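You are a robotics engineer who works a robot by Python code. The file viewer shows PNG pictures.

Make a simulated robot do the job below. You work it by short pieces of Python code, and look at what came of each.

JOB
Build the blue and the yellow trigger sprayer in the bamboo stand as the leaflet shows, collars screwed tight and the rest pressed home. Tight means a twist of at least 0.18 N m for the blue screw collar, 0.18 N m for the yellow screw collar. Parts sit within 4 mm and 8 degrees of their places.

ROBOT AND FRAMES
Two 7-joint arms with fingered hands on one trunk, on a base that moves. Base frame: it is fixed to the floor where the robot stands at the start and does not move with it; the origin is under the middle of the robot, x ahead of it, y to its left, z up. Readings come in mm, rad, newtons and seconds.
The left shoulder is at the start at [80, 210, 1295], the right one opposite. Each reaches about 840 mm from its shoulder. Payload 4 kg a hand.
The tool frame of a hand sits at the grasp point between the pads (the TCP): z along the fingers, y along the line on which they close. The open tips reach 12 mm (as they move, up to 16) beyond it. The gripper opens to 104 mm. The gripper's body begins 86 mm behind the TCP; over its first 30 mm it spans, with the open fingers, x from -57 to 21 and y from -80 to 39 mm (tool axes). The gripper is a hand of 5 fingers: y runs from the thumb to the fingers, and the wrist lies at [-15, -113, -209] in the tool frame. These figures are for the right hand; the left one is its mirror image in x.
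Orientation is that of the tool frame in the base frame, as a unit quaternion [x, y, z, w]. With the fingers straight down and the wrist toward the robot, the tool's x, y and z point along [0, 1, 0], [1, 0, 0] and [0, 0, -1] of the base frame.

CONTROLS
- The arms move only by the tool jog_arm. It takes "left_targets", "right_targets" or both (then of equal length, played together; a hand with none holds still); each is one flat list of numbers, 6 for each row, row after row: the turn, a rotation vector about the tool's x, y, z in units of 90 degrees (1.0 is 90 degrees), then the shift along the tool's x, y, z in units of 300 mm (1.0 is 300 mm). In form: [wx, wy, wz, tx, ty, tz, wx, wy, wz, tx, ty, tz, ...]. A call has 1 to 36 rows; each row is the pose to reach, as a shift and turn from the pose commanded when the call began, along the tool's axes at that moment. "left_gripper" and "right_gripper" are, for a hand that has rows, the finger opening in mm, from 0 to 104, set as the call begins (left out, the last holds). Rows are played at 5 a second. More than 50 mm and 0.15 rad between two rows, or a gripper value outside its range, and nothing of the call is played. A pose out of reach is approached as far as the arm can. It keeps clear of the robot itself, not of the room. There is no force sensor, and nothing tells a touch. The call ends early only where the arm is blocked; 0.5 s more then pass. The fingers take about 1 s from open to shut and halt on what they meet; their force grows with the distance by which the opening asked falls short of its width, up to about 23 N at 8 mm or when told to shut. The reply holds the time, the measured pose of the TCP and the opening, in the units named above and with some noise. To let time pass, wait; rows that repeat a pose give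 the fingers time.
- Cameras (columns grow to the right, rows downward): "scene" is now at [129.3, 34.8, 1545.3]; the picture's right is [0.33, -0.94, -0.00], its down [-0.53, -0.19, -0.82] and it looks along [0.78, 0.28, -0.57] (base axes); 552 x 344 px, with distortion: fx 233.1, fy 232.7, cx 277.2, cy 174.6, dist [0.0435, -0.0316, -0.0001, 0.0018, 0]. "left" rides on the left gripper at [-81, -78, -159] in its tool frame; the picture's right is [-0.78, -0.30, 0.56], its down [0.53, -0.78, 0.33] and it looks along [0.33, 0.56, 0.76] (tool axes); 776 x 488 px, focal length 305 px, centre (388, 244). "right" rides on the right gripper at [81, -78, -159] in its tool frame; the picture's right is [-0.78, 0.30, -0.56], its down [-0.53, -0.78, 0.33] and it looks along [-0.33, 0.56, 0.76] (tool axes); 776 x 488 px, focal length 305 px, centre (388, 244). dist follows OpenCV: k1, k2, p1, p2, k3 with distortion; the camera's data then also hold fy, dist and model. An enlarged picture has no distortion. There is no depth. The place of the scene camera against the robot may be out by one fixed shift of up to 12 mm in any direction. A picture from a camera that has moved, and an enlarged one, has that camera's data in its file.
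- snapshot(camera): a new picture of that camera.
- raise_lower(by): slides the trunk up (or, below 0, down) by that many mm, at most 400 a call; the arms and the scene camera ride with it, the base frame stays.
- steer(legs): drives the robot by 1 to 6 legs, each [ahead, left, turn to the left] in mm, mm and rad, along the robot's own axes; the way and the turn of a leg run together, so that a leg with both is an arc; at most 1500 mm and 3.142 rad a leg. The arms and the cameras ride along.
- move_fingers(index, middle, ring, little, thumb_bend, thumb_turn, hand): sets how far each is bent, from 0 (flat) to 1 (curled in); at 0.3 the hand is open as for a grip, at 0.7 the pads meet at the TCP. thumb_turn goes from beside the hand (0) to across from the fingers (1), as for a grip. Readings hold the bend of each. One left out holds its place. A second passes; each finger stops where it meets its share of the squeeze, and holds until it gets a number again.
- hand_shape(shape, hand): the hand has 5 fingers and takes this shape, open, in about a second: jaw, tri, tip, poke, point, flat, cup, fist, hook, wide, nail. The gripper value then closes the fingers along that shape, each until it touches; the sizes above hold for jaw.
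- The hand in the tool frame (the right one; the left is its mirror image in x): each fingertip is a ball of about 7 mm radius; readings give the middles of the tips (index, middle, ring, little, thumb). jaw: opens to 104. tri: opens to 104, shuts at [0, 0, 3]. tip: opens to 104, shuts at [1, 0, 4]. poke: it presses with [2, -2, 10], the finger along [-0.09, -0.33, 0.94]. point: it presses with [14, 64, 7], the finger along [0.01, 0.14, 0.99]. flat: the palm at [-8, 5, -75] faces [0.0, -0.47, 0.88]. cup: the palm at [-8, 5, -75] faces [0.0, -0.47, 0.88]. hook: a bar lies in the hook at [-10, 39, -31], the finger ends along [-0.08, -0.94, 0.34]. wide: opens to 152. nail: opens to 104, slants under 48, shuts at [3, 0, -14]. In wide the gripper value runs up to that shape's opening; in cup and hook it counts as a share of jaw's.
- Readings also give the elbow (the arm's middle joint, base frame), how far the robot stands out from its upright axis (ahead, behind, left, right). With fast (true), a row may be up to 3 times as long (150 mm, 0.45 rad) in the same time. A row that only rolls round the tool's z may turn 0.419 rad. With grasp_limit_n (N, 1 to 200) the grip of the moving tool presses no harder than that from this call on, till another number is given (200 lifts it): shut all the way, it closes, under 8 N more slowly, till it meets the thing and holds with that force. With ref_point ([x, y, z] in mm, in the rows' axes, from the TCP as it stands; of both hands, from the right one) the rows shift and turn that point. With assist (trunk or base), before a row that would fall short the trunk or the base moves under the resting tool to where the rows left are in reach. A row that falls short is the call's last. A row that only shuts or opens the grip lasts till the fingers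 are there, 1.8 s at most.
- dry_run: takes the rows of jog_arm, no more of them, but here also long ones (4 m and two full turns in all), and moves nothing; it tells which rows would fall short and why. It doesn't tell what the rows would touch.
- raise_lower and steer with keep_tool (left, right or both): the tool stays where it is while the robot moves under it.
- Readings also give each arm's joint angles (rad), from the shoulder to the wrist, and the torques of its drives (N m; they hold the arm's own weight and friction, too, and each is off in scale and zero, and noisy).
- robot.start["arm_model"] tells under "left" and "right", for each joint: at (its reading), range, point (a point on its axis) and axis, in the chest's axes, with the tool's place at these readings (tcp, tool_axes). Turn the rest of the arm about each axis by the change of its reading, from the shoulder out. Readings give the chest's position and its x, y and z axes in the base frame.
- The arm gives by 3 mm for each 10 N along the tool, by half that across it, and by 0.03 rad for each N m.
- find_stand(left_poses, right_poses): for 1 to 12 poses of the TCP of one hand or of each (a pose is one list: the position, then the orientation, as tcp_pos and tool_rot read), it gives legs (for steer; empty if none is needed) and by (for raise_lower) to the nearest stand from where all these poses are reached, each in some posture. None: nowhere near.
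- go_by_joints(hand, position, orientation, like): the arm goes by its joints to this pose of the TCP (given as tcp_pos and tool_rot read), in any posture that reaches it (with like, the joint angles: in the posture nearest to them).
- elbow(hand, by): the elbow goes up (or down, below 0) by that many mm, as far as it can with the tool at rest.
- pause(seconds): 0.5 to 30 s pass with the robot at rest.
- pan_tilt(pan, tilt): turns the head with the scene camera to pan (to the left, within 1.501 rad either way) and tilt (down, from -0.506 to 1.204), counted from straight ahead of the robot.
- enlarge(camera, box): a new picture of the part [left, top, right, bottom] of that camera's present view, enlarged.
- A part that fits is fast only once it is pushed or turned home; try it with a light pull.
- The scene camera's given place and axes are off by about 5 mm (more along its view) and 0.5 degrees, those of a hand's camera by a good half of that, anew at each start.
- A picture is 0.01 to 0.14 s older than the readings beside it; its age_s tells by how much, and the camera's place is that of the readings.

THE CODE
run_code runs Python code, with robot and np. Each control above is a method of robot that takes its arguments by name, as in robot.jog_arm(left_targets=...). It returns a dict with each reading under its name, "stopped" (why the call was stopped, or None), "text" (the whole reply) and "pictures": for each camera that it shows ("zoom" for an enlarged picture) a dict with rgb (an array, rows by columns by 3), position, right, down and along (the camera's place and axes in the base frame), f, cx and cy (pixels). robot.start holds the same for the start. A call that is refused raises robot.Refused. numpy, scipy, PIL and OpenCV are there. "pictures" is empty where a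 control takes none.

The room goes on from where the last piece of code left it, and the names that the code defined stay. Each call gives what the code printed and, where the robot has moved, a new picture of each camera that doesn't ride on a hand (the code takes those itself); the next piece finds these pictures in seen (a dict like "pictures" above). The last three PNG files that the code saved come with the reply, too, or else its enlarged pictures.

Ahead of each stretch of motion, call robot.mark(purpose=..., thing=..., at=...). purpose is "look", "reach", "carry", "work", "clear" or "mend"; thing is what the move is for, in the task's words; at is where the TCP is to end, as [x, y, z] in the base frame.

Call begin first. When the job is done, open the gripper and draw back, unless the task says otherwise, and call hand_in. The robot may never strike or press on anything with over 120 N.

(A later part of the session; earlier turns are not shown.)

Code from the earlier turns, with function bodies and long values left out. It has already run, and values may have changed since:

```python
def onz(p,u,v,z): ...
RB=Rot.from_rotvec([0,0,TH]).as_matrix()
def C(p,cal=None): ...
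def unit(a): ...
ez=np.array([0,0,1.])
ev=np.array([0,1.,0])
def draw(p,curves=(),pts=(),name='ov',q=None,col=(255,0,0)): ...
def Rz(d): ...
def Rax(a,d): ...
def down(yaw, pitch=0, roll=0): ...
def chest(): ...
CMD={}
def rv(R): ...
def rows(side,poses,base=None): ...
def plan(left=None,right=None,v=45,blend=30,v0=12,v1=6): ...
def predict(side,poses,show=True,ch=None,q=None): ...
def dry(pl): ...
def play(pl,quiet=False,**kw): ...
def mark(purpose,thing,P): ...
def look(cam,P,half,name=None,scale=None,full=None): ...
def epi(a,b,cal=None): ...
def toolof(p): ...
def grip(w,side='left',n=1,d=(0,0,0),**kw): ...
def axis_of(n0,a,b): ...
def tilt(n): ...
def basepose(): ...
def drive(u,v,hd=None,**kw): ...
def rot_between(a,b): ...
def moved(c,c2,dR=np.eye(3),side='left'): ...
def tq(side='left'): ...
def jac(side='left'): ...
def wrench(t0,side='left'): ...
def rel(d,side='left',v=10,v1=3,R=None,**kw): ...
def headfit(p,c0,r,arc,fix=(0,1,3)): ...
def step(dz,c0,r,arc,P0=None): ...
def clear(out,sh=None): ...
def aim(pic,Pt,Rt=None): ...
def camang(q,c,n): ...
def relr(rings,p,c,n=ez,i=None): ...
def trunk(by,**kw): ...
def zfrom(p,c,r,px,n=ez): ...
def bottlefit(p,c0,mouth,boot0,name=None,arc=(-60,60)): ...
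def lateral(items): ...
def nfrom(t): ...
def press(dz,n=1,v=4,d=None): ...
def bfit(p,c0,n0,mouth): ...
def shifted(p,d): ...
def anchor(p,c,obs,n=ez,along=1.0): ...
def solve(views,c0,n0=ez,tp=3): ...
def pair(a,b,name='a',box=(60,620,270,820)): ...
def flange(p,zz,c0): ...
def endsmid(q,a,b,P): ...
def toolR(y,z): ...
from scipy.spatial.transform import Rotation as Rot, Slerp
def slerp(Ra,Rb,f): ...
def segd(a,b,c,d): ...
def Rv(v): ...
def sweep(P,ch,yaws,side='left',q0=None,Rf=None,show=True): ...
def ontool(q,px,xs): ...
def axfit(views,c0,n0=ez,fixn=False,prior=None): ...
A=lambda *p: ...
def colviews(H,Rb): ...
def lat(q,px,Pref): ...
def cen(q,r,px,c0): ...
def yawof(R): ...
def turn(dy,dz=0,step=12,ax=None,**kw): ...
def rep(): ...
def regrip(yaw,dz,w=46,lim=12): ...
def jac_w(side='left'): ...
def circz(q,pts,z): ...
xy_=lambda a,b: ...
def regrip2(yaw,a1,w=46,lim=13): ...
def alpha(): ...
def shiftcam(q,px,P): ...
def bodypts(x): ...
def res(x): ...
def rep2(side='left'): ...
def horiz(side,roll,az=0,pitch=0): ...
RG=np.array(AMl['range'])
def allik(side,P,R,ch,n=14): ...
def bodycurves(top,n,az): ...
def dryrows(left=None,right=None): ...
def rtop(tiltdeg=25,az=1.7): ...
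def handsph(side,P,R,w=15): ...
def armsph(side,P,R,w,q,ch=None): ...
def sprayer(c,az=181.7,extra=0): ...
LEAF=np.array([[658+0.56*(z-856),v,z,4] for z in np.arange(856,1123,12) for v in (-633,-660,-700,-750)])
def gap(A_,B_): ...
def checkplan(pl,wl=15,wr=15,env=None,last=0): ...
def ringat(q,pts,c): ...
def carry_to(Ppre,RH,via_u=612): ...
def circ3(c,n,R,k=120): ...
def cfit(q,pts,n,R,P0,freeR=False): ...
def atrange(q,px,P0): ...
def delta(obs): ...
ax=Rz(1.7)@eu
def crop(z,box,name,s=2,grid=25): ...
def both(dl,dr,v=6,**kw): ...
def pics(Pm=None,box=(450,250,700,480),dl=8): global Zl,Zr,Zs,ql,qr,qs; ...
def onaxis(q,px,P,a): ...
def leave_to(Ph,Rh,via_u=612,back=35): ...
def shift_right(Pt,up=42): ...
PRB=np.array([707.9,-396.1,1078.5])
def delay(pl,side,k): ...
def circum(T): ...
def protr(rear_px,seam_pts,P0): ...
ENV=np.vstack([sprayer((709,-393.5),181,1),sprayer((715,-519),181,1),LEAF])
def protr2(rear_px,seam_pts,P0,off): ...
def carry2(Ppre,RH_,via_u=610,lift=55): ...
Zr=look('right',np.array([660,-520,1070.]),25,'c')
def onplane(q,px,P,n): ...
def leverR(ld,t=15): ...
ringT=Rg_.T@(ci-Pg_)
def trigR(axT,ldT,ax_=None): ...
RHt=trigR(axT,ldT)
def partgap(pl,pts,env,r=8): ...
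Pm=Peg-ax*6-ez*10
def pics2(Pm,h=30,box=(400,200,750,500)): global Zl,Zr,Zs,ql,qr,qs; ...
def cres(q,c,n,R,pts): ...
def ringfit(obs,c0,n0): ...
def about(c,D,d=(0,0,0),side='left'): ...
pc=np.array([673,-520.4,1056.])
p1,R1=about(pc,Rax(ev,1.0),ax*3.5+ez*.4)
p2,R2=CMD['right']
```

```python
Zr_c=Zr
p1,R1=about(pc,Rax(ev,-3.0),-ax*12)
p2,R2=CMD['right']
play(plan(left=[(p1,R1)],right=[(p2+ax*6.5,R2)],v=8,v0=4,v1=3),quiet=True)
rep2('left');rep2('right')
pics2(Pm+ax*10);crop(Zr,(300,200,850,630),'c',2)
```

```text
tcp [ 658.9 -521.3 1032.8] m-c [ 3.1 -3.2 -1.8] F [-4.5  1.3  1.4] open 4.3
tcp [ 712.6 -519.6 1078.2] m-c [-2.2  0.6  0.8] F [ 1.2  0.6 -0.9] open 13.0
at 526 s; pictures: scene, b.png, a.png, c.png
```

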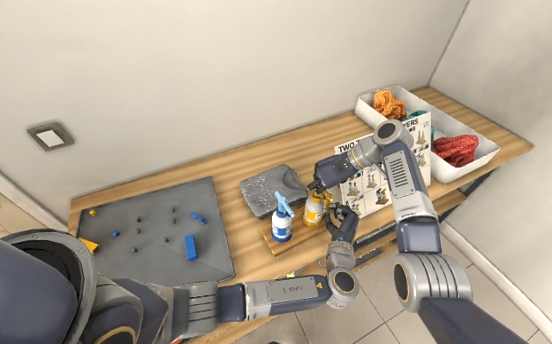

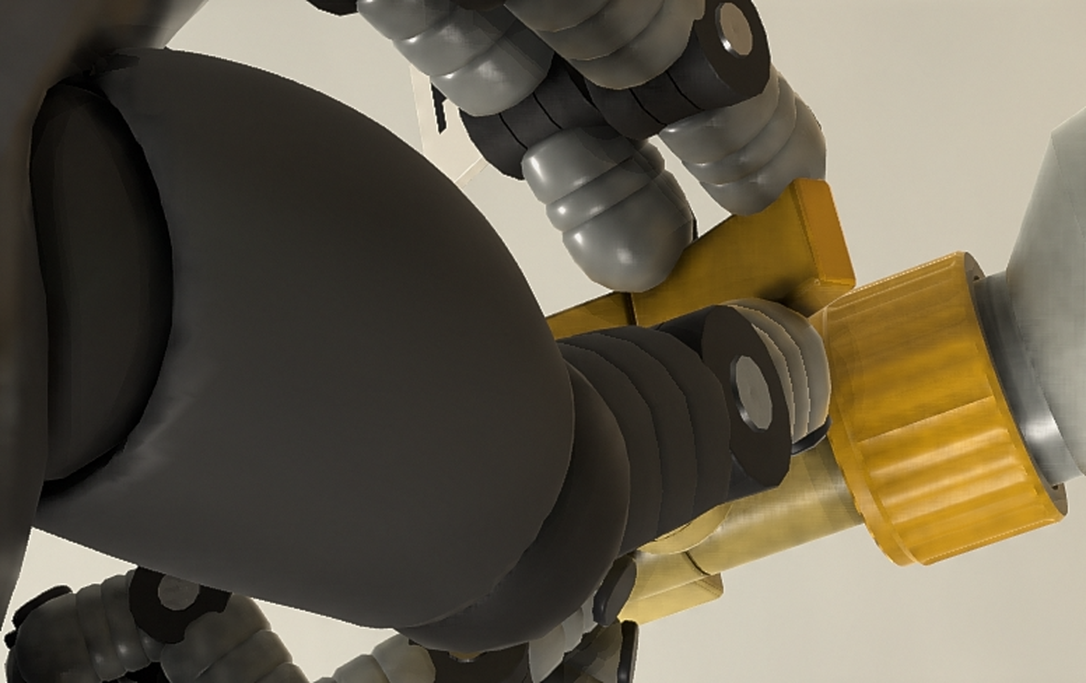

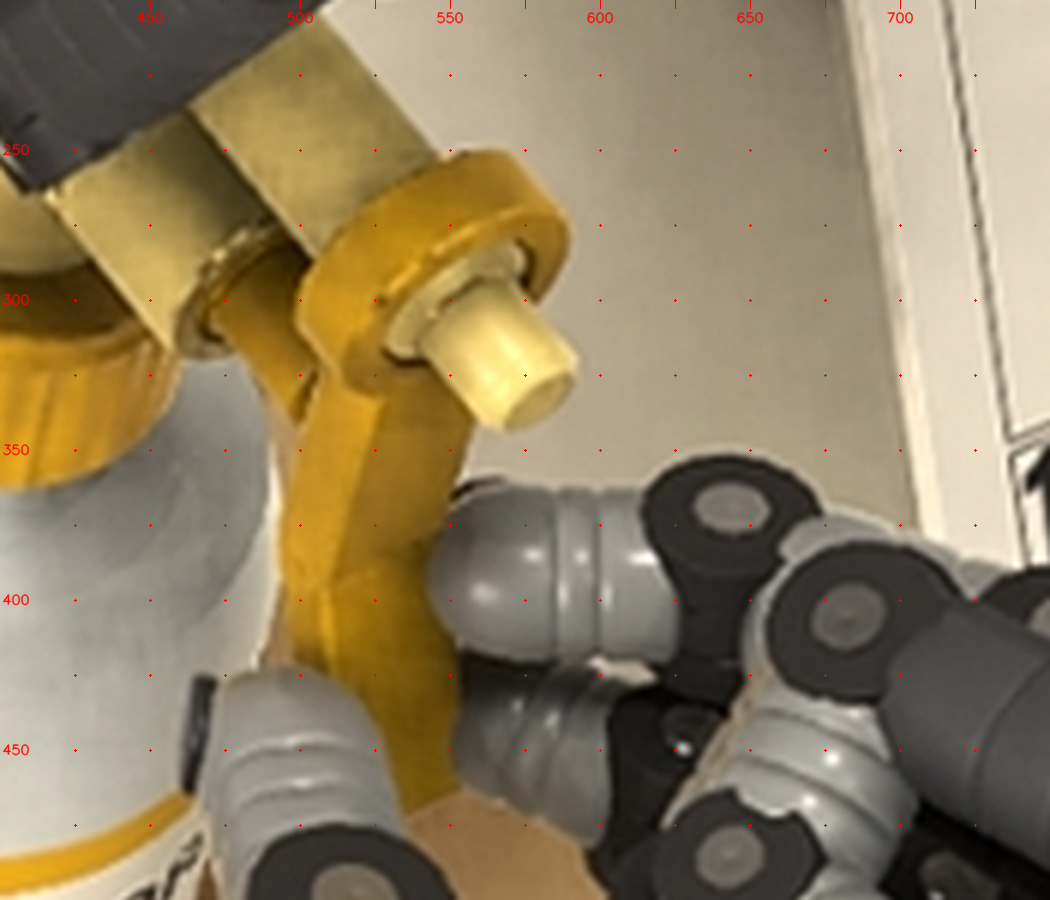

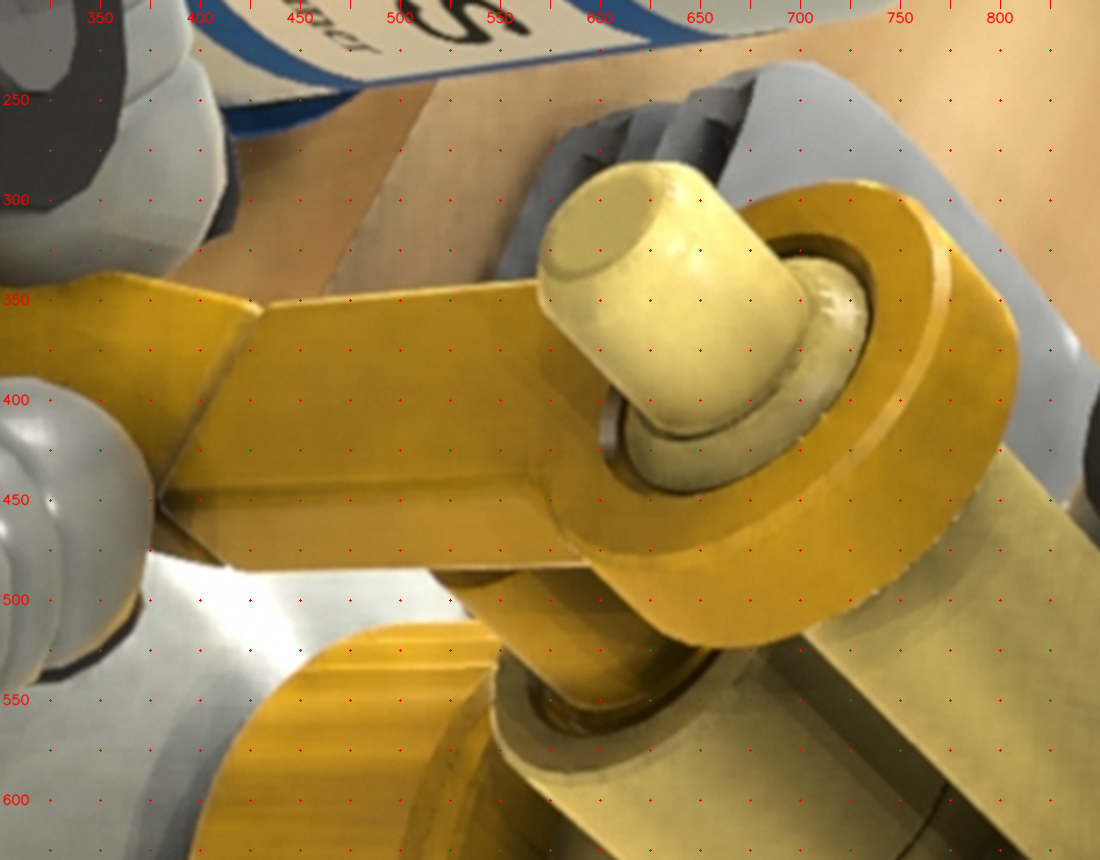

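```python
Zr_d=Zr
both(-ax*2.5,ax*2.5,v=6)
rep2('left');rep2('right')
pics2(Pm+ax*10);crop(Zr,(300,200,850,630),'c',2)
```

```text
tcp [ 658.7 -521.4 1033.3] m-c [ 5.5 -3.3 -1.3] F [-6.8  0.6  0.8] open 3.8
tcp [ 715.3 -520.4 1078.9] m-c [-2.  -0.3  1.5] F [ 3.   1.2 -0.2] open 12.5
at 527 s; pictures: scene, b.png, a.png, c.png
```

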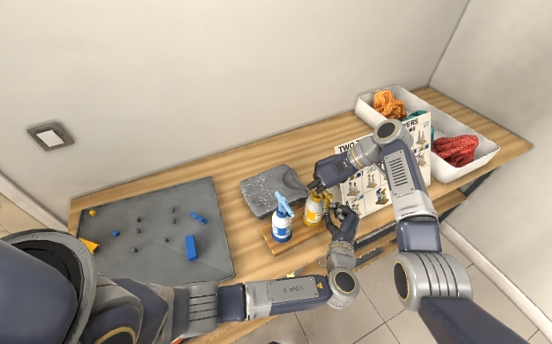

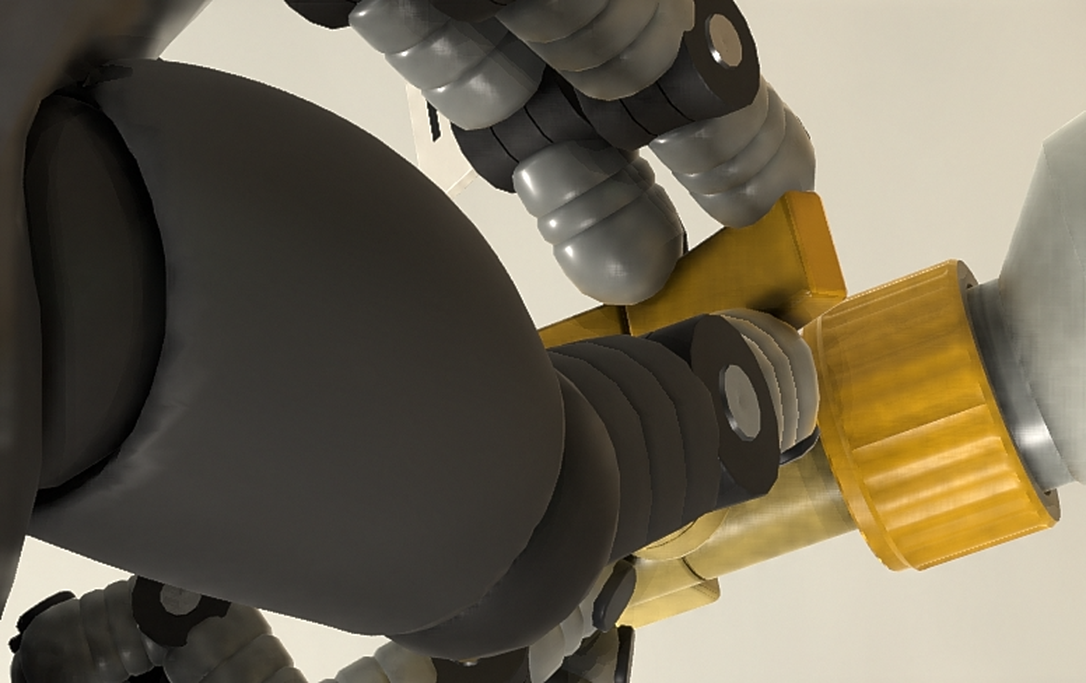

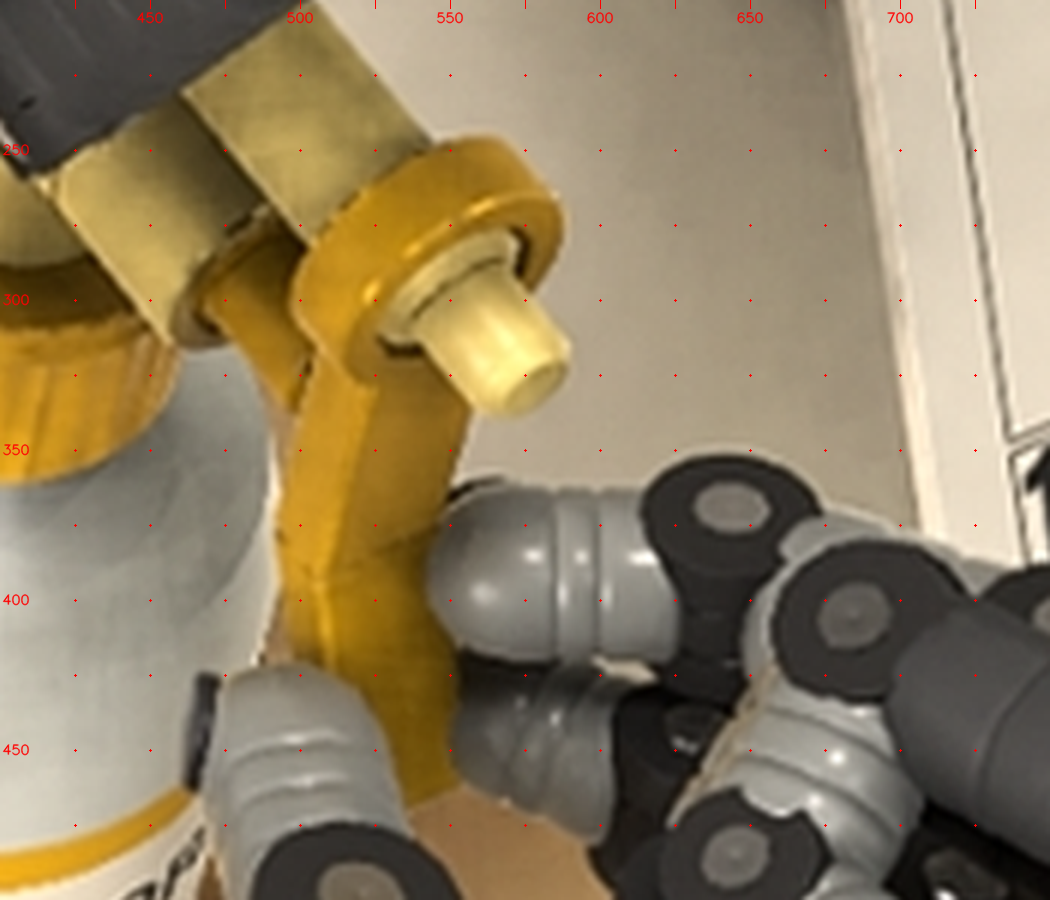

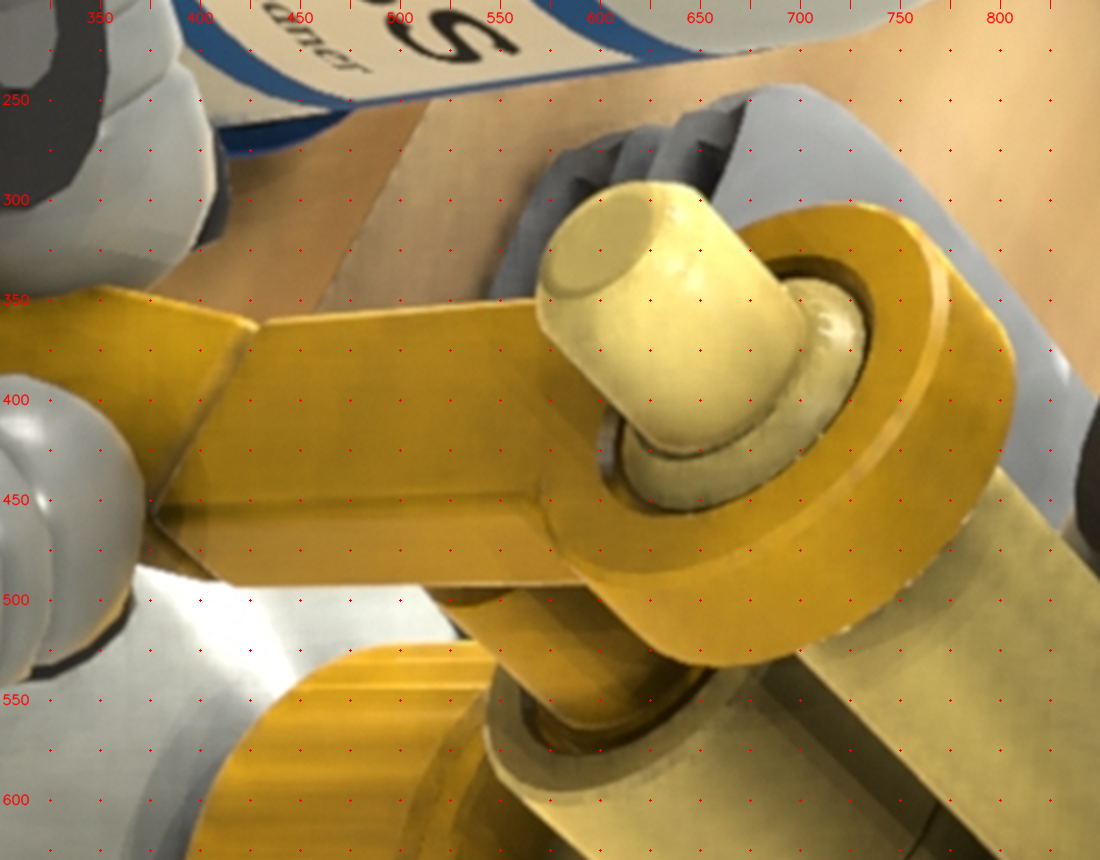

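```python
Zt=look('scene',np.array([915,-150,872.]),25,None);qt=C(Zt);crop(Zt,(350,200,750,480),'a',3)
ciB=onz(qt,613,386,872);eB=onz(qt,450,289,882.5);bB=onz(qt,520,338,872);print(ciB,bB,eB)
ldB=unit((bB-ciB)*[1,1,0]+(eB-ciB)*[1,1,0]);print(np.degrees(np.arctan2(ldB[1],ldB[0])))
RtB=leverR(ldB);PtB=ciB+ldB*48+ez*8
for dz in (0,-50,-100,-150):
    ch=chest();S=allik('left',PtB,RtB,(ch[0]+ez*dz,ch[1]))
    print(dz,[(round(s[0],2),s[1].round(2),s[2][3].round()) for s in S[:3]])
r=robot.find_stand(left_poses=[list(RB@PtB)+list(Rot.from_matrix(RB@RtB).as_quat())]);print(r['text']);print(RG)
```

```text
[ 893.82 -162.82  872.  ] [ 923.29 -141.16  872.  ] [ 942.81 -126.79  882.5 ]
36.323032895306234
0 [(np.float64(0.07), array([ 0.31,  0.98,  0.97,  0.11,  1.71,  1.52, -0.32]), array([ 692., -185., 1220.])), (np.float64(0.07), array([ 0.3 ,  0.99,  1.19,  0.11,  1.49,  1.51, -0.32]), array([ 694., -190., 1226.])), (np.float64(0.07), array([ 0.39,  0.96, -0.52,  0.1 ,  0.01, -1.56,  2.87]), array([ 706., -141., 1212.]))]
-50 [(np.float64(0.46), array([ 0.09,  1.13,  1.83,  0.49,  0.95,  1.43, -0.5 ]), array([ 682., -250., 1224.])), (np.float64(0.46), array([ 0.08,  1.1 ,  1.71,  0.49,  1.08,  1.46, -0.52]), array([ 677., -248., 1214.])), (np.float64(0.29), array([ 0.64,  1.07, -1.6 ,  0.49, -2.15,  1.72, -0.1 ]), array([ 748.,  -78., 1205.]))]
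-100 [(np.float64(0.49), array([ 0.03,  1.31,  2.08,  0.7 ,  0.69,  1.38, -0.56]), array([ 686., -273., 1231.])), (np.float64(0.4), array([ 0.05,  1.34,  2.17,  0.7 ,  0.59,  1.36, -0.53]), array([ 692., -270., 1241.])), (np.float64(0.22), array([ 0.1 ,  0.89,  0.78,  0.7 , -1.19, -1.79,  2.48]), array([ 649., -214., 1099.]))]
-150 [(np.float64(0.5), array([-0.07,  1.29,  1.74,  0.83, -2.13, -1.5 ,  2.4 ]), array([ 659., -292., 1169.])), (np.float64(0.41), array([-0.08,  1.19,  1.51,  0.84,  1.25,  1.6 , -0.78]), array([ 649., -284., 1134.])), (np.float64(0.21), array([ 0.77,  1.38, -1.96,  0.84, -1.71,  1.8 ,  0.04]), array([ 780.,  -46., 1200.]))]
legs: [[75.0, 0.0, 0.0]]
by: -200.0
[[-1.87  1.87]
 [-1.15  2.16]
 [-2.57  2.57]
 [ 0.03  2.57]
 [-2.86  2.86]
 [-2.01  2.01]
 [-3.    3.  ]]
at 527 s; pictures: scene, a.png
```

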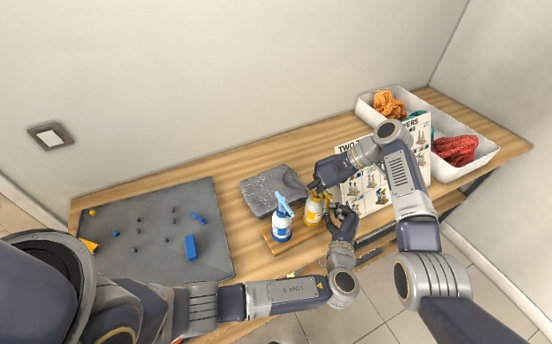

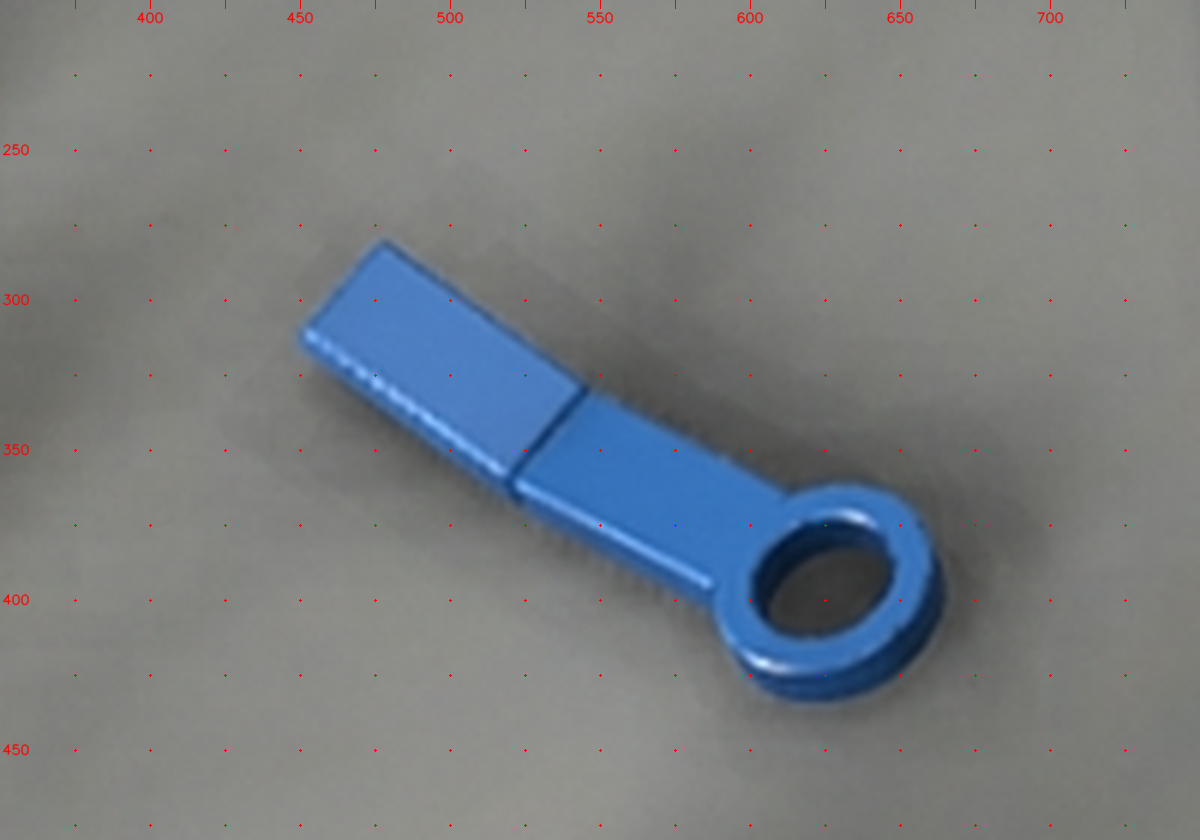

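```python
ciB=onz(qt,626,393,872);eB=onz(qt,464,296,882.5);bB=onz(qt,533,345,872)
ldB=unit((bB-ciB)*[1,1,0]+(eB-ciB)*[1,1,0]);print(ciB,np.degrees(np.arctan2(ldB[1],ldB[0])))
RtB=leverR(ldB);PtB=ciB+ldB*48+ez*8.5
p,R=CMD['left']
def go_blue(dz):
    Rm2=slerp(down(-80),R,0.45);Rm3=slerp(down(-88),R,0.85)
    W=[(p-ax*40,R),(np.array([610,-470,1036.]),R),(np.array([606,-380,1036.]),Rm3),(np.array([620,-305,1040.]),Rm2),(np.array([690,-215,1040.]),down(-55)),(np.array([770,-170,1020.]),down(0)),(np.array([850,-140,990.]),down(60)),(PtB+ez*45,slerp(down(110),RtB,.7)),(PtB+ez*25,RtB),(PtB,RtB)]
    return W
for dz in (0,-40,-70,-100):
    W=go_blue(dz)
    W=W[:4]+[(P-ez*dz,R_) for P,R_ in W[4:]]
    print(dz);dryrows(left=W)
```

```text
[ 889.66 -165.77  872.  ] 36.24379754547521
0
10 rows; every row is in reach
left fingertips at the last pose, as now bent (base frame): [[941.0, 9.0, 877.0], [929.0, -3.0, 873.0], [913.0, -36.0, 936.0], [906.0, -47.0, 937.0], [950.0, -13.0, 876.0]]
-40
10 rows; every row is in reach
left fingertips at the last pose, as now bent (base frame): [[941.0, 9.0, 917.0], [929.0, -3.0, 913.0], [913.0, -36.0, 976.0], [906.0, -47.0, 977.0], [950.0, -13.0, 916.0]]
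-70
10 rows; every row is in reach
left fingertips at the last pose, as now bent (base frame): [[941.0, 9.0, 947.0], [929.0, -3.0, 943.0], [913.0, -36.0, 1006.0], [905.0, -47.0, 1007.0], [949.0, -13.0, 946.0]]
-100
10 rows; every row is in reach
left fingertips at the last pose, as now bent (base frame): [[940.0, 9.0, 977.0], [929.0, -3.0, 973.0], [913.0, -37.0, 1036.0], [905.0, -47.0, 1037.0], [949.0, -13.0, 976.0]]
at 527 s; pictures: scene
```

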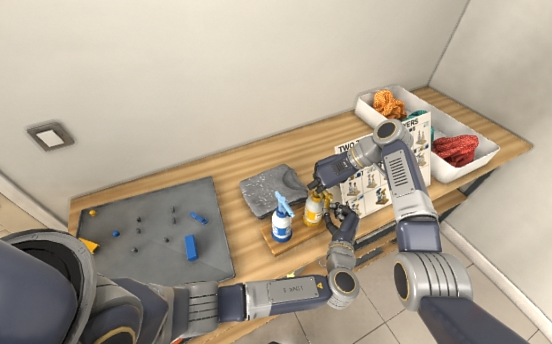

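```python
Zt=look('scene',np.array([920,-100,872.]),110,None);qt=C(Zt)
S=handsph('left',PtB,RtB,30);S=S[S[:,2]-S[:,3]<905]
draw(Zt,[circ3([s[0],s[1],866],ez,s[3],24) for s in S],name='a',q=qt)
print(S.round())
pl=plan(left=go_blue(0)[:-1],v=42,v0=8,blend=25);print(len(pl['left']));dry(pl);checkplan(pl,30,38,ENV)
PegB=np.array([648.5,-394.5,1078.6]);PpreB=PegB-ax*17-RHt@ringT+np.array([-.7,3.3,3.4])
def back_blue(Ppre,RH_):
    Rm2=slerp(down(-80),RH_,0.45);Rm3=slerp(down(-88),RH_,0.85)
    return [(PtB+ez*50,RtB),(np.array([850,-130,990.]),down(60)),(np.array([760,-160,1020.]),down(0)),(np.array([675,-205,1045.]),down(-55)),(np.array([612,-300,1040.]),Rm2),(np.array([603,Ppre[1]+25,Ppre[2]]),Rm3),(Ppre,RH_)]
dryrows(left=go_blue(0)+back_blue(PpreB,RHt))
```

```text
[[ 923. -114.  879.    8.]
 [ 910. -124.  874.    8.]
 [ 942. -155.  878.    8.]
 [ 917. -112.  895.    9.]
 [ 903. -123.  891.    9.]
 [ 893. -121.  915.   10.]
 [ 888. -139.  910.    9.]
 [ 902. -160.  914.    9.]
 [ 877. -153.  914.    9.]
 [ 944. -167.  900.   11.]]
42
42 rows; left hand would fall short: row 31, 32, 33, 34, 35, 36 (row 31: joint 2, 5 at its end (1 is at the shoulder); short by 4.0 mm and 2.461 rad; another posture of the arm reaches the last pose; with assist the robot looks for a place from which the rows are in reach)
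left fingertips at the last pose, as now bent (base frame): [[941.0, 9.0, 902.0], [929.0, -3.0, 898.0], [913.0, -36.0, 961.0], [906.0, -47.0, 962.0], [950.0, -13.0, 901.0]]
arm-arm (56, 2, 0) row 0 of 42
left-env (19, 1, 69) row 0 of 42
right-env (999,) row 0 of 42
{'left': array([ 0.33,  0.85,  0.11,  0.38, -0.59, -1.7 ,  2.76]), 'right': array([-0.19,  0.99, -0.13,  0.7 ,  0.87, -1.68, -2.17])}
17 rows; left hand would fall short: row 12, 13, 14, 15, 16, 17 (row 12: joint 1, 5 at its end (1 is at the shoulder); short by 52.0 mm and 2.723 rad; another posture of the arm reaches the last pose; with assist the robot looks for a place from which the rows are in reach)
left fingertips at the last pose, as now bent (base frame): [[679.0, -310.0, 1023.0], [682.0, -310.0, 1040.0], [618.0, -308.0, 1074.0], [617.0, -306.0, 1087.0], [676.0, -289.0, 1033.0]]
at 527 s; pictures: scene, a.png
```

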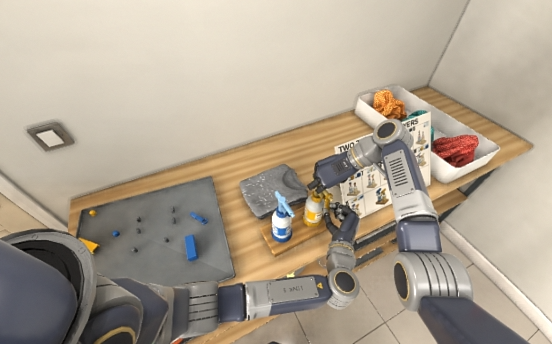

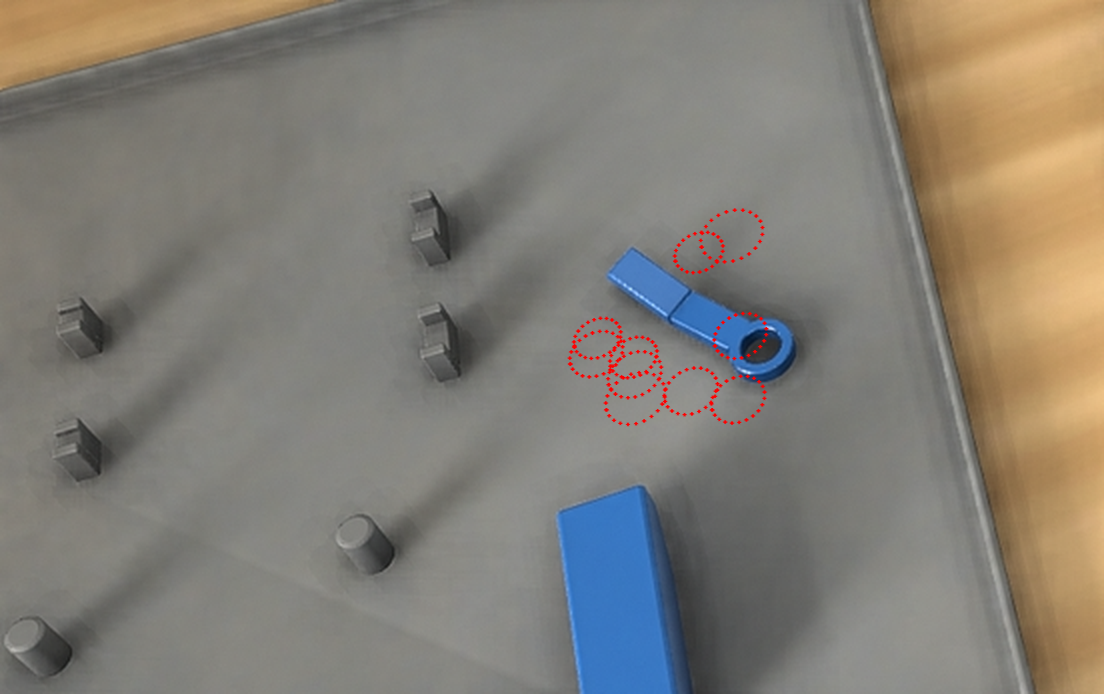

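```python
def turnpath(z=955):
    c=PtB*[1,1,0]
    return [(np.array([700,-215,1035.]),down(-60)),(np.array([850,-150,z+20.]),down(-30)),(c+ez*z+[-10,0,0],down(25)),(c+ez*(z-12),slerp(down(80),leverR(Rz(-46)@ldB),.5)),(PtB+ez*40,leverR(Rz(-8)@ldB)),(PtB+ez*25,RtB)]
p,R=CMD['left']
head=[(p-ax*40,R),(np.array([610,-470,1036.]),R),(np.array([606,-380,1036.]),slerp(down(-88),R,0.85)),(np.array([620,-305,1040.]),slerp(down(-80),R,0.45))]
tail=[(np.array([612,-300,1040.]),slerp(down(-80),RHt,0.45)),(np.array([603,PpreB[1]+25,PpreB[2]]),slerp(down(-88),RHt,0.85)),(PpreB,RHt)]
for z in (955,935):
    TP=turnpath(z)
    pl=plan(left=head+TP+[(PtB,RtB)],v=42,v0=8,blend=25);print(z,len(pl['left']));dry(pl)
    dryrows(left=head+TP+[(PtB,RtB)]+TP[::-1]+tail)
o=predict('left',pl['left'],show=False)
for i in range(0,len(o),3): print(i,round(o[i][1]),o[i][0].round(2),o[i][2].round())
```

```text
955 43
43 rows; left hand would fall short: row 31, 32, 33, 34, 35, 36 (row 31: joint 3, 5 at its end (1 is at the shoulder); short by 3.0 mm and 1.937 rad; another posture of the arm reaches the last pose; with assist the robot looks for a place from which the rows are in reach)
left fingertips at the last pose, as now bent (base frame): [[941.0, 9.0, 877.0], [929.0, -3.0, 873.0], [913.0, -36.0, 936.0], [906.0, -47.0, 937.0], [950.0, -13.0, 876.0]]
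20 rows; left hand would fall short: row 9, 10, 11, 12, 13, 14, 18, 19, 20 (row 9: joint 3, 5 at its end (1 is at the shoulder); short by 8.0 mm and 1.937 rad; another posture of the arm reaches the last pose; with assist the robot looks for a place from which the rows are in reach)
left fingertips at the last pose, as now bent (base frame): [[679.0, -310.0, 1023.0], [682.0, -310.0, 1040.0], [618.0, -308.0, 1074.0], [617.0, -306.0, 1087.0], [676.0, -289.0, 1033.0]]
935 43
43 rows; left hand would fall short: row 31, 32, 33, 34, 35, 36 (row 31: joint 3, 5 at its end (1 is at the shoulder); short by 1.0 mm and 1.972 rad; another posture of the arm reaches the last pose; with assist the robot looks for a place from which the rows are in reach)
left fingertips at the last pose, as now bent (base frame): [[941.0, 9.0, 877.0], [929.0, -3.0, 873.0], [913.0, -36.0, 936.0], [906.0, -47.0, 937.0], [950.0, -13.0, 876.0]]
20 rows; left hand would fall short: row 9, 10, 11, 12, 13, 14, 18, 19, 20 (row 9: joint 3, 5 at its end (1 is at the shoulder); short by 1.0 mm and 1.937 rad; another posture of the arm reaches the last pose; with assist the robot looks for a place from which the rows are in reach)
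left fingertips at the last pose, as now bent (base frame): [[679.0, -310.0, 1023.0], [682.0, -310.0, 1040.0], [618.0, -308.0, 1074.0], [617.0, -306.0, 1087.0], [676.0, -289.0, 1033.0]]
0 0 [-0.14  0.31 -1.04  1.27 -1.21 -1.2   0.3 ] [ 547. -115. 1110.]
3 0 [-0.03  0.09 -1.09  1.44 -1.37 -1.2   0.25] [ 509.  -60. 1099.]
6 0 [ 0.13 -0.52 -0.75  1.93 -1.33 -0.69 -0.02] [ 364.   49. 1145.]
9 0 [ 0.07 -0.58 -0.45  2.22 -0.5  -0.8  -0.49] [ 354.   65. 1158.]
12 0 [ 0.13 -0.47 -0.07  2.29  0.12 -1.09 -0.63] [ 364.   34. 1139.]
15 0 [ 0.3  -0.22  0.21  2.15  0.45 -1.42 -0.65] [ 406.  -24. 1110.]
18 0 [ 0.39 -0.05  0.29  1.82  0.34 -1.21 -0.54] [ 450.  -52. 1100.]
21 0 [ 0.36  0.03  0.27  1.68  0.05 -1.06 -0.09] [ 473.  -61. 1098.]
24 0 [ 0.3   0.12  0.24  1.56 -0.3  -1.09  0.46] [ 497.  -72. 1098.]
27 0 [ 0.24  0.25  0.24  1.4  -0.56 -1.21  0.94] [ 528.  -92. 1103.]
30 0 [ 0.18  0.34  0.25  1.25 -0.71 -1.36  1.38] [ 550. -111. 1109.]
33 0 [ 0.16  0.48  0.3   1.07 -0.8  -1.51  1.77] [ 579. -136. 1123.]
36 0 [ 0.16  0.62  0.36  0.85 -0.86 -1.63  2.16] [ 608. -159. 1143.]
39 0 [ 0.2   0.78  0.42  0.58 -0.89 -1.69  2.55] [ 645. -175. 1171.]
42 0 [ 0.31  0.93  0.44  0.16 -0.9  -1.56  2.82] [ 685. -172. 1204.]
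at 527 s; pictures: scene
```

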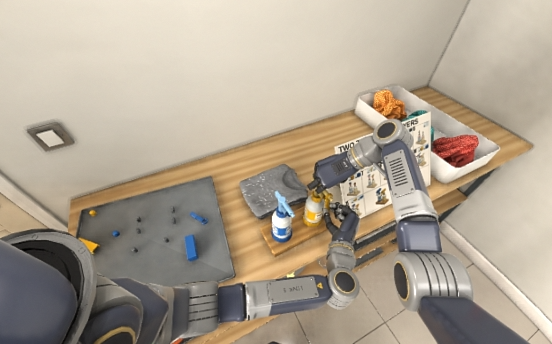

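```python
_rows0=globals().get('_rows0',rows)
def rows(s,P):
    a=np.array(_rows0(s,P)).reshape(-1,6);prev=np.zeros(3)
    for r_ in a:
        v=r_[:3];n_=np.linalg.norm(v)
        if n_>1e-6:
            alt=v*(n_-4)/n_
            if np.linalg.norm(alt-prev)<np.linalg.norm(v-prev): r_[:3]=alt
        prev=r_[:3].copy()
    return [float(x) for x in a.ravel()]
TP=turnpath(950)
pl=plan(left=head+TP+[(PtB,RtB)],v=42,v0=8,blend=25);dry(pl)
dryrows(left=head+TP+[(PtB-ez*3,RtB)]+TP[::-1]+tail)
```

```text
43 rows; every row is in reach
left fingertips at the last pose, as now bent (base frame): [[941.0, 9.0, 877.0], [929.0, -3.0, 873.0], [913.0, -36.0, 936.0], [906.0, -47.0, 937.0], [950.0, -13.0, 876.0]]
20 rows; every row is in reach
left fingertips at the last pose, as now bent (base frame): [[679.0, -310.0, 1023.0], [682.0, -310.0, 1040.0], [618.0, -308.0, 1074.0], [617.0, -306.0, 1087.0], [676.0, -289.0, 1033.0]]
at 527 s; pictures: scene
```

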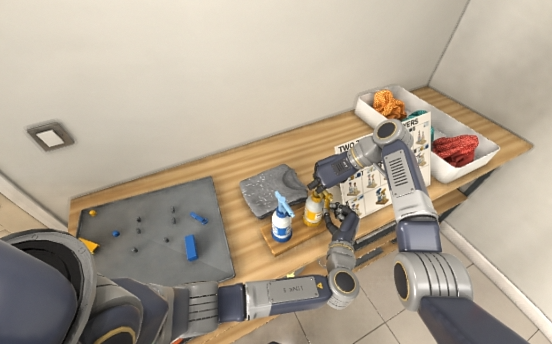

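```python
mark('clear','yellow trigger',CMD['left'][0]-ax*35)
both(ax*4.5,-ax*3.3,v=10)
grip(30,n=1,quiet=True,grasp_limit_n=30)
pics2(Pm+ax*10);crop(Zr,(300,200,850,630),'c',2);Zr_e=Zr
p,R=CMD['left']
head=[(p-ax*40,R),(np.array([608,-470,1036.]),R),(np.array([606,-380,1036.]),slerp(down(-88),R,0.85)),(np.array([620,-305,1040.]),slerp(down(-80),R,0.45))]
L=plan(left=head+TP,v=42,v0=8,blend=25)['left']
Rr=[CMD['right']]*2+plan(right=shift_right(PRB+np.array([0.5,.8,-.3])),v=14,v0=5,v1=4,blend=20)['right'];Rr=Rr+[Rr[-1]]*(len(L)-len(Rr))
pl={'left':L,'right':Rr}
ENV=np.vstack([sprayer((709,-393.5),181,1),sprayer((714.5,-519),181,2),LEAF])
checkplan(pl,30,38,ENV);dry(pl)
```

```text
arm-arm (50, 2, 0) row 0 of 42
left-env (3, 1, 75) row 0 of 42
right-env (7, 0, 47) row 0 of 42
{'left': array([ 0.26,  0.86,  0.45,  0.39, -0.89, -1.67,  2.71]), 'right': array([-0.37,  0.77, -0.16,  1.11,  0.85, -1.64, -1.87])}
42 rows; every row is in reach
left fingertips at the last pose, as now bent (base frame): [[931.0, 17.0, 902.0], [920.0, 6.0, 898.0], [917.0, -37.0, 952.0], [908.0, -47.0, 955.0], [957.0, -20.0, 901.0]]
right fingertips at the last pose, as now bent (base frame): [[750.0, -279.0, 1072.0], [763.0, -271.0, 1080.0], [752.0, -293.0, 1150.0], [761.0, -294.0, 1159.0], [760.0, -301.0, 1077.0]]
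at 530 s; pictures: scene, b.png, a.png, c.png
```

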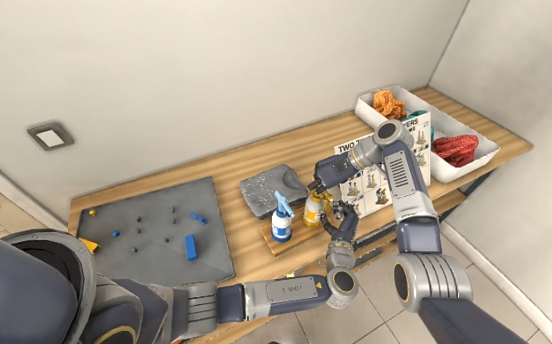

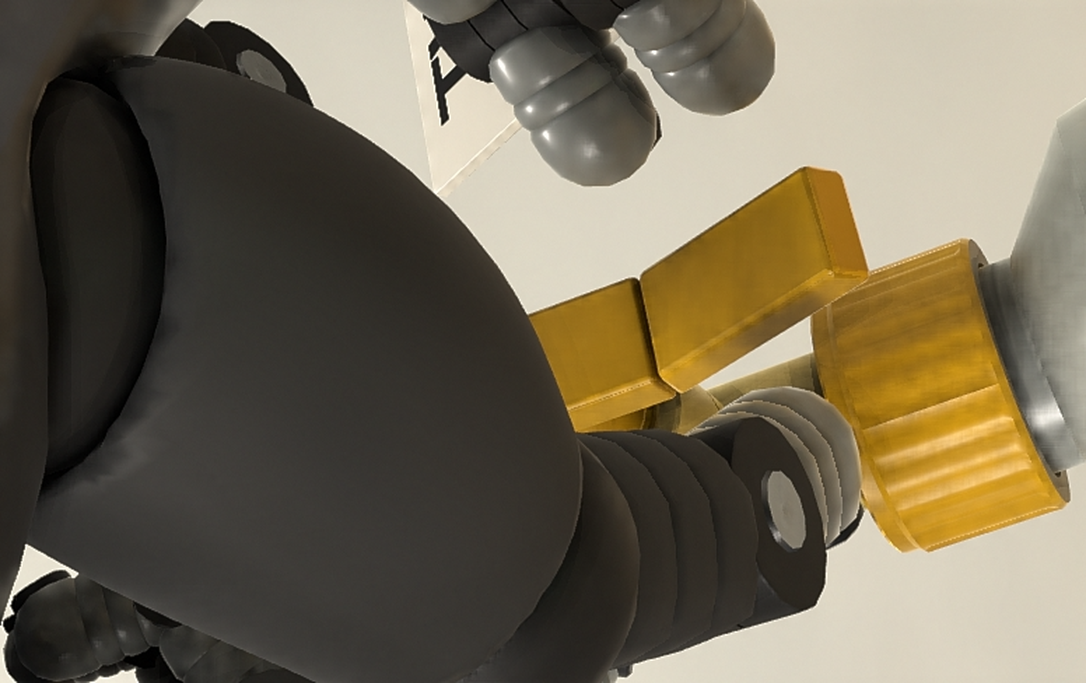

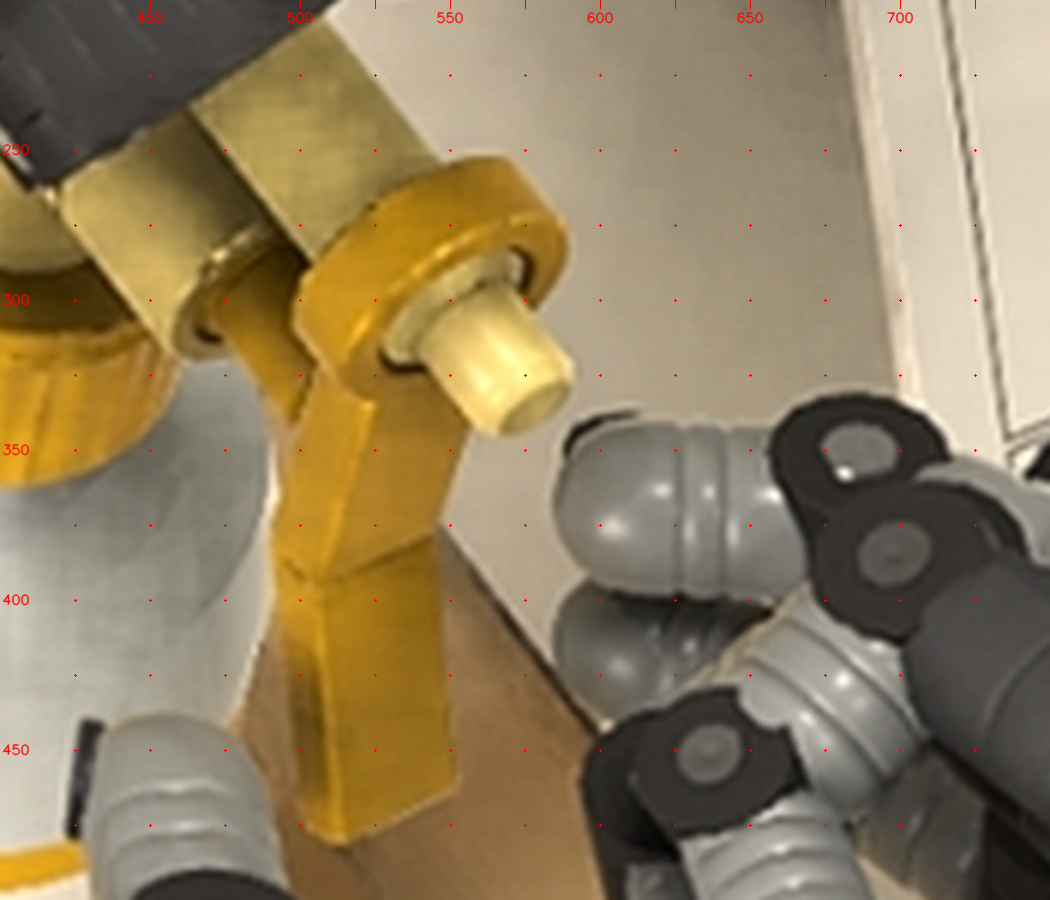

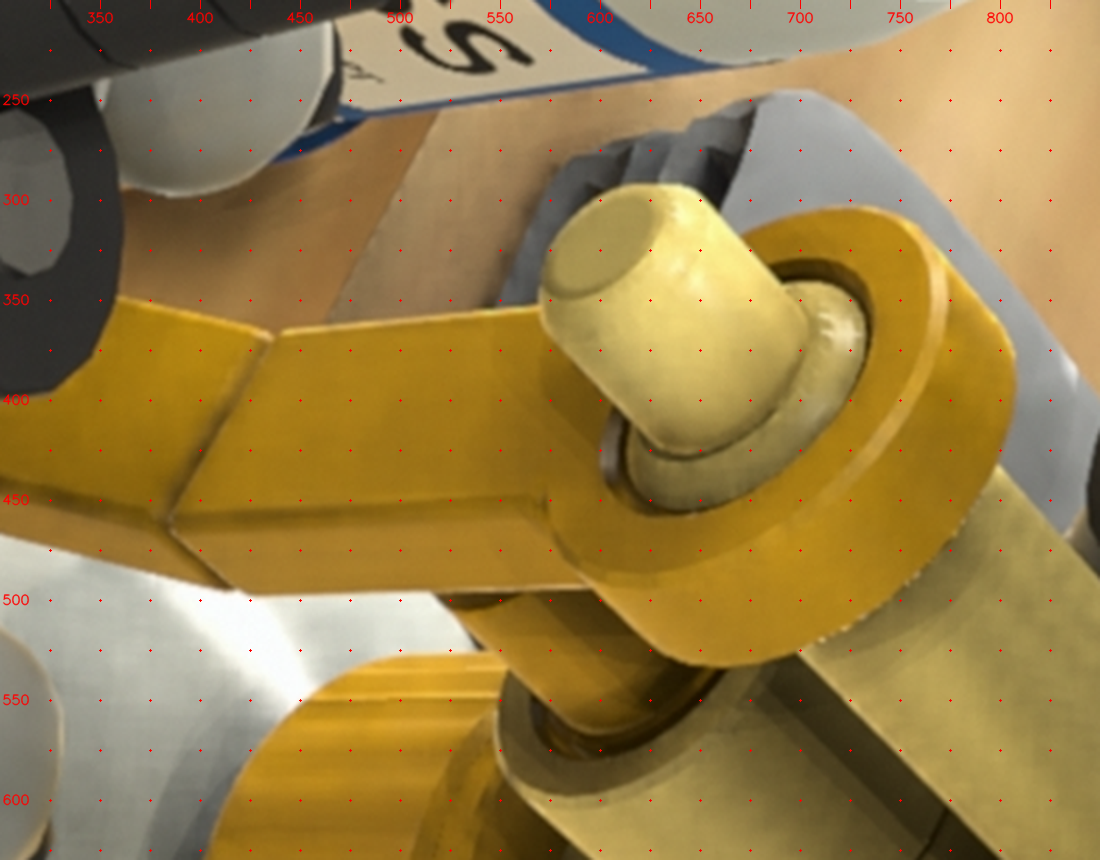

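```python
mark('reach','blue trigger',PtB)
play(pl,right_gripper=38)
Zl=look('left',ciB+ldB*38,27,'b');ql=C(Zl);Pt_,Rt_=toolof(Zl)
Zr=look('right',np.array([705,-394,1070.]),35,'c');qr=C(Zr)
```

```text
t 539.6 left tcp [ 929.6 -140.7  903.7] meas-cmd [ 1.3 -3.3 -1.8] rot [ 0.14 -0.35  0.03] open 31.5 q [0.236, 0.86, 0.494, 0.4, -0.929, -1.665, 2.716] elb [ 664. -180. 1187.] chest z 1397.7
t 539.6 right tcp [ 705.9 -394.6 1079.2] meas-cmd [-2.5  0.7  1. ] rot [ 0.27  0.06 -0.07] open 38.2 q [-0.367, 0.757, -0.159, 1.131, 0.86, -1.648, -1.862] elb [ 364. -441. 1164.] chest z 1397.7
at 540 s; pictures: scene, b.png, c.png
```

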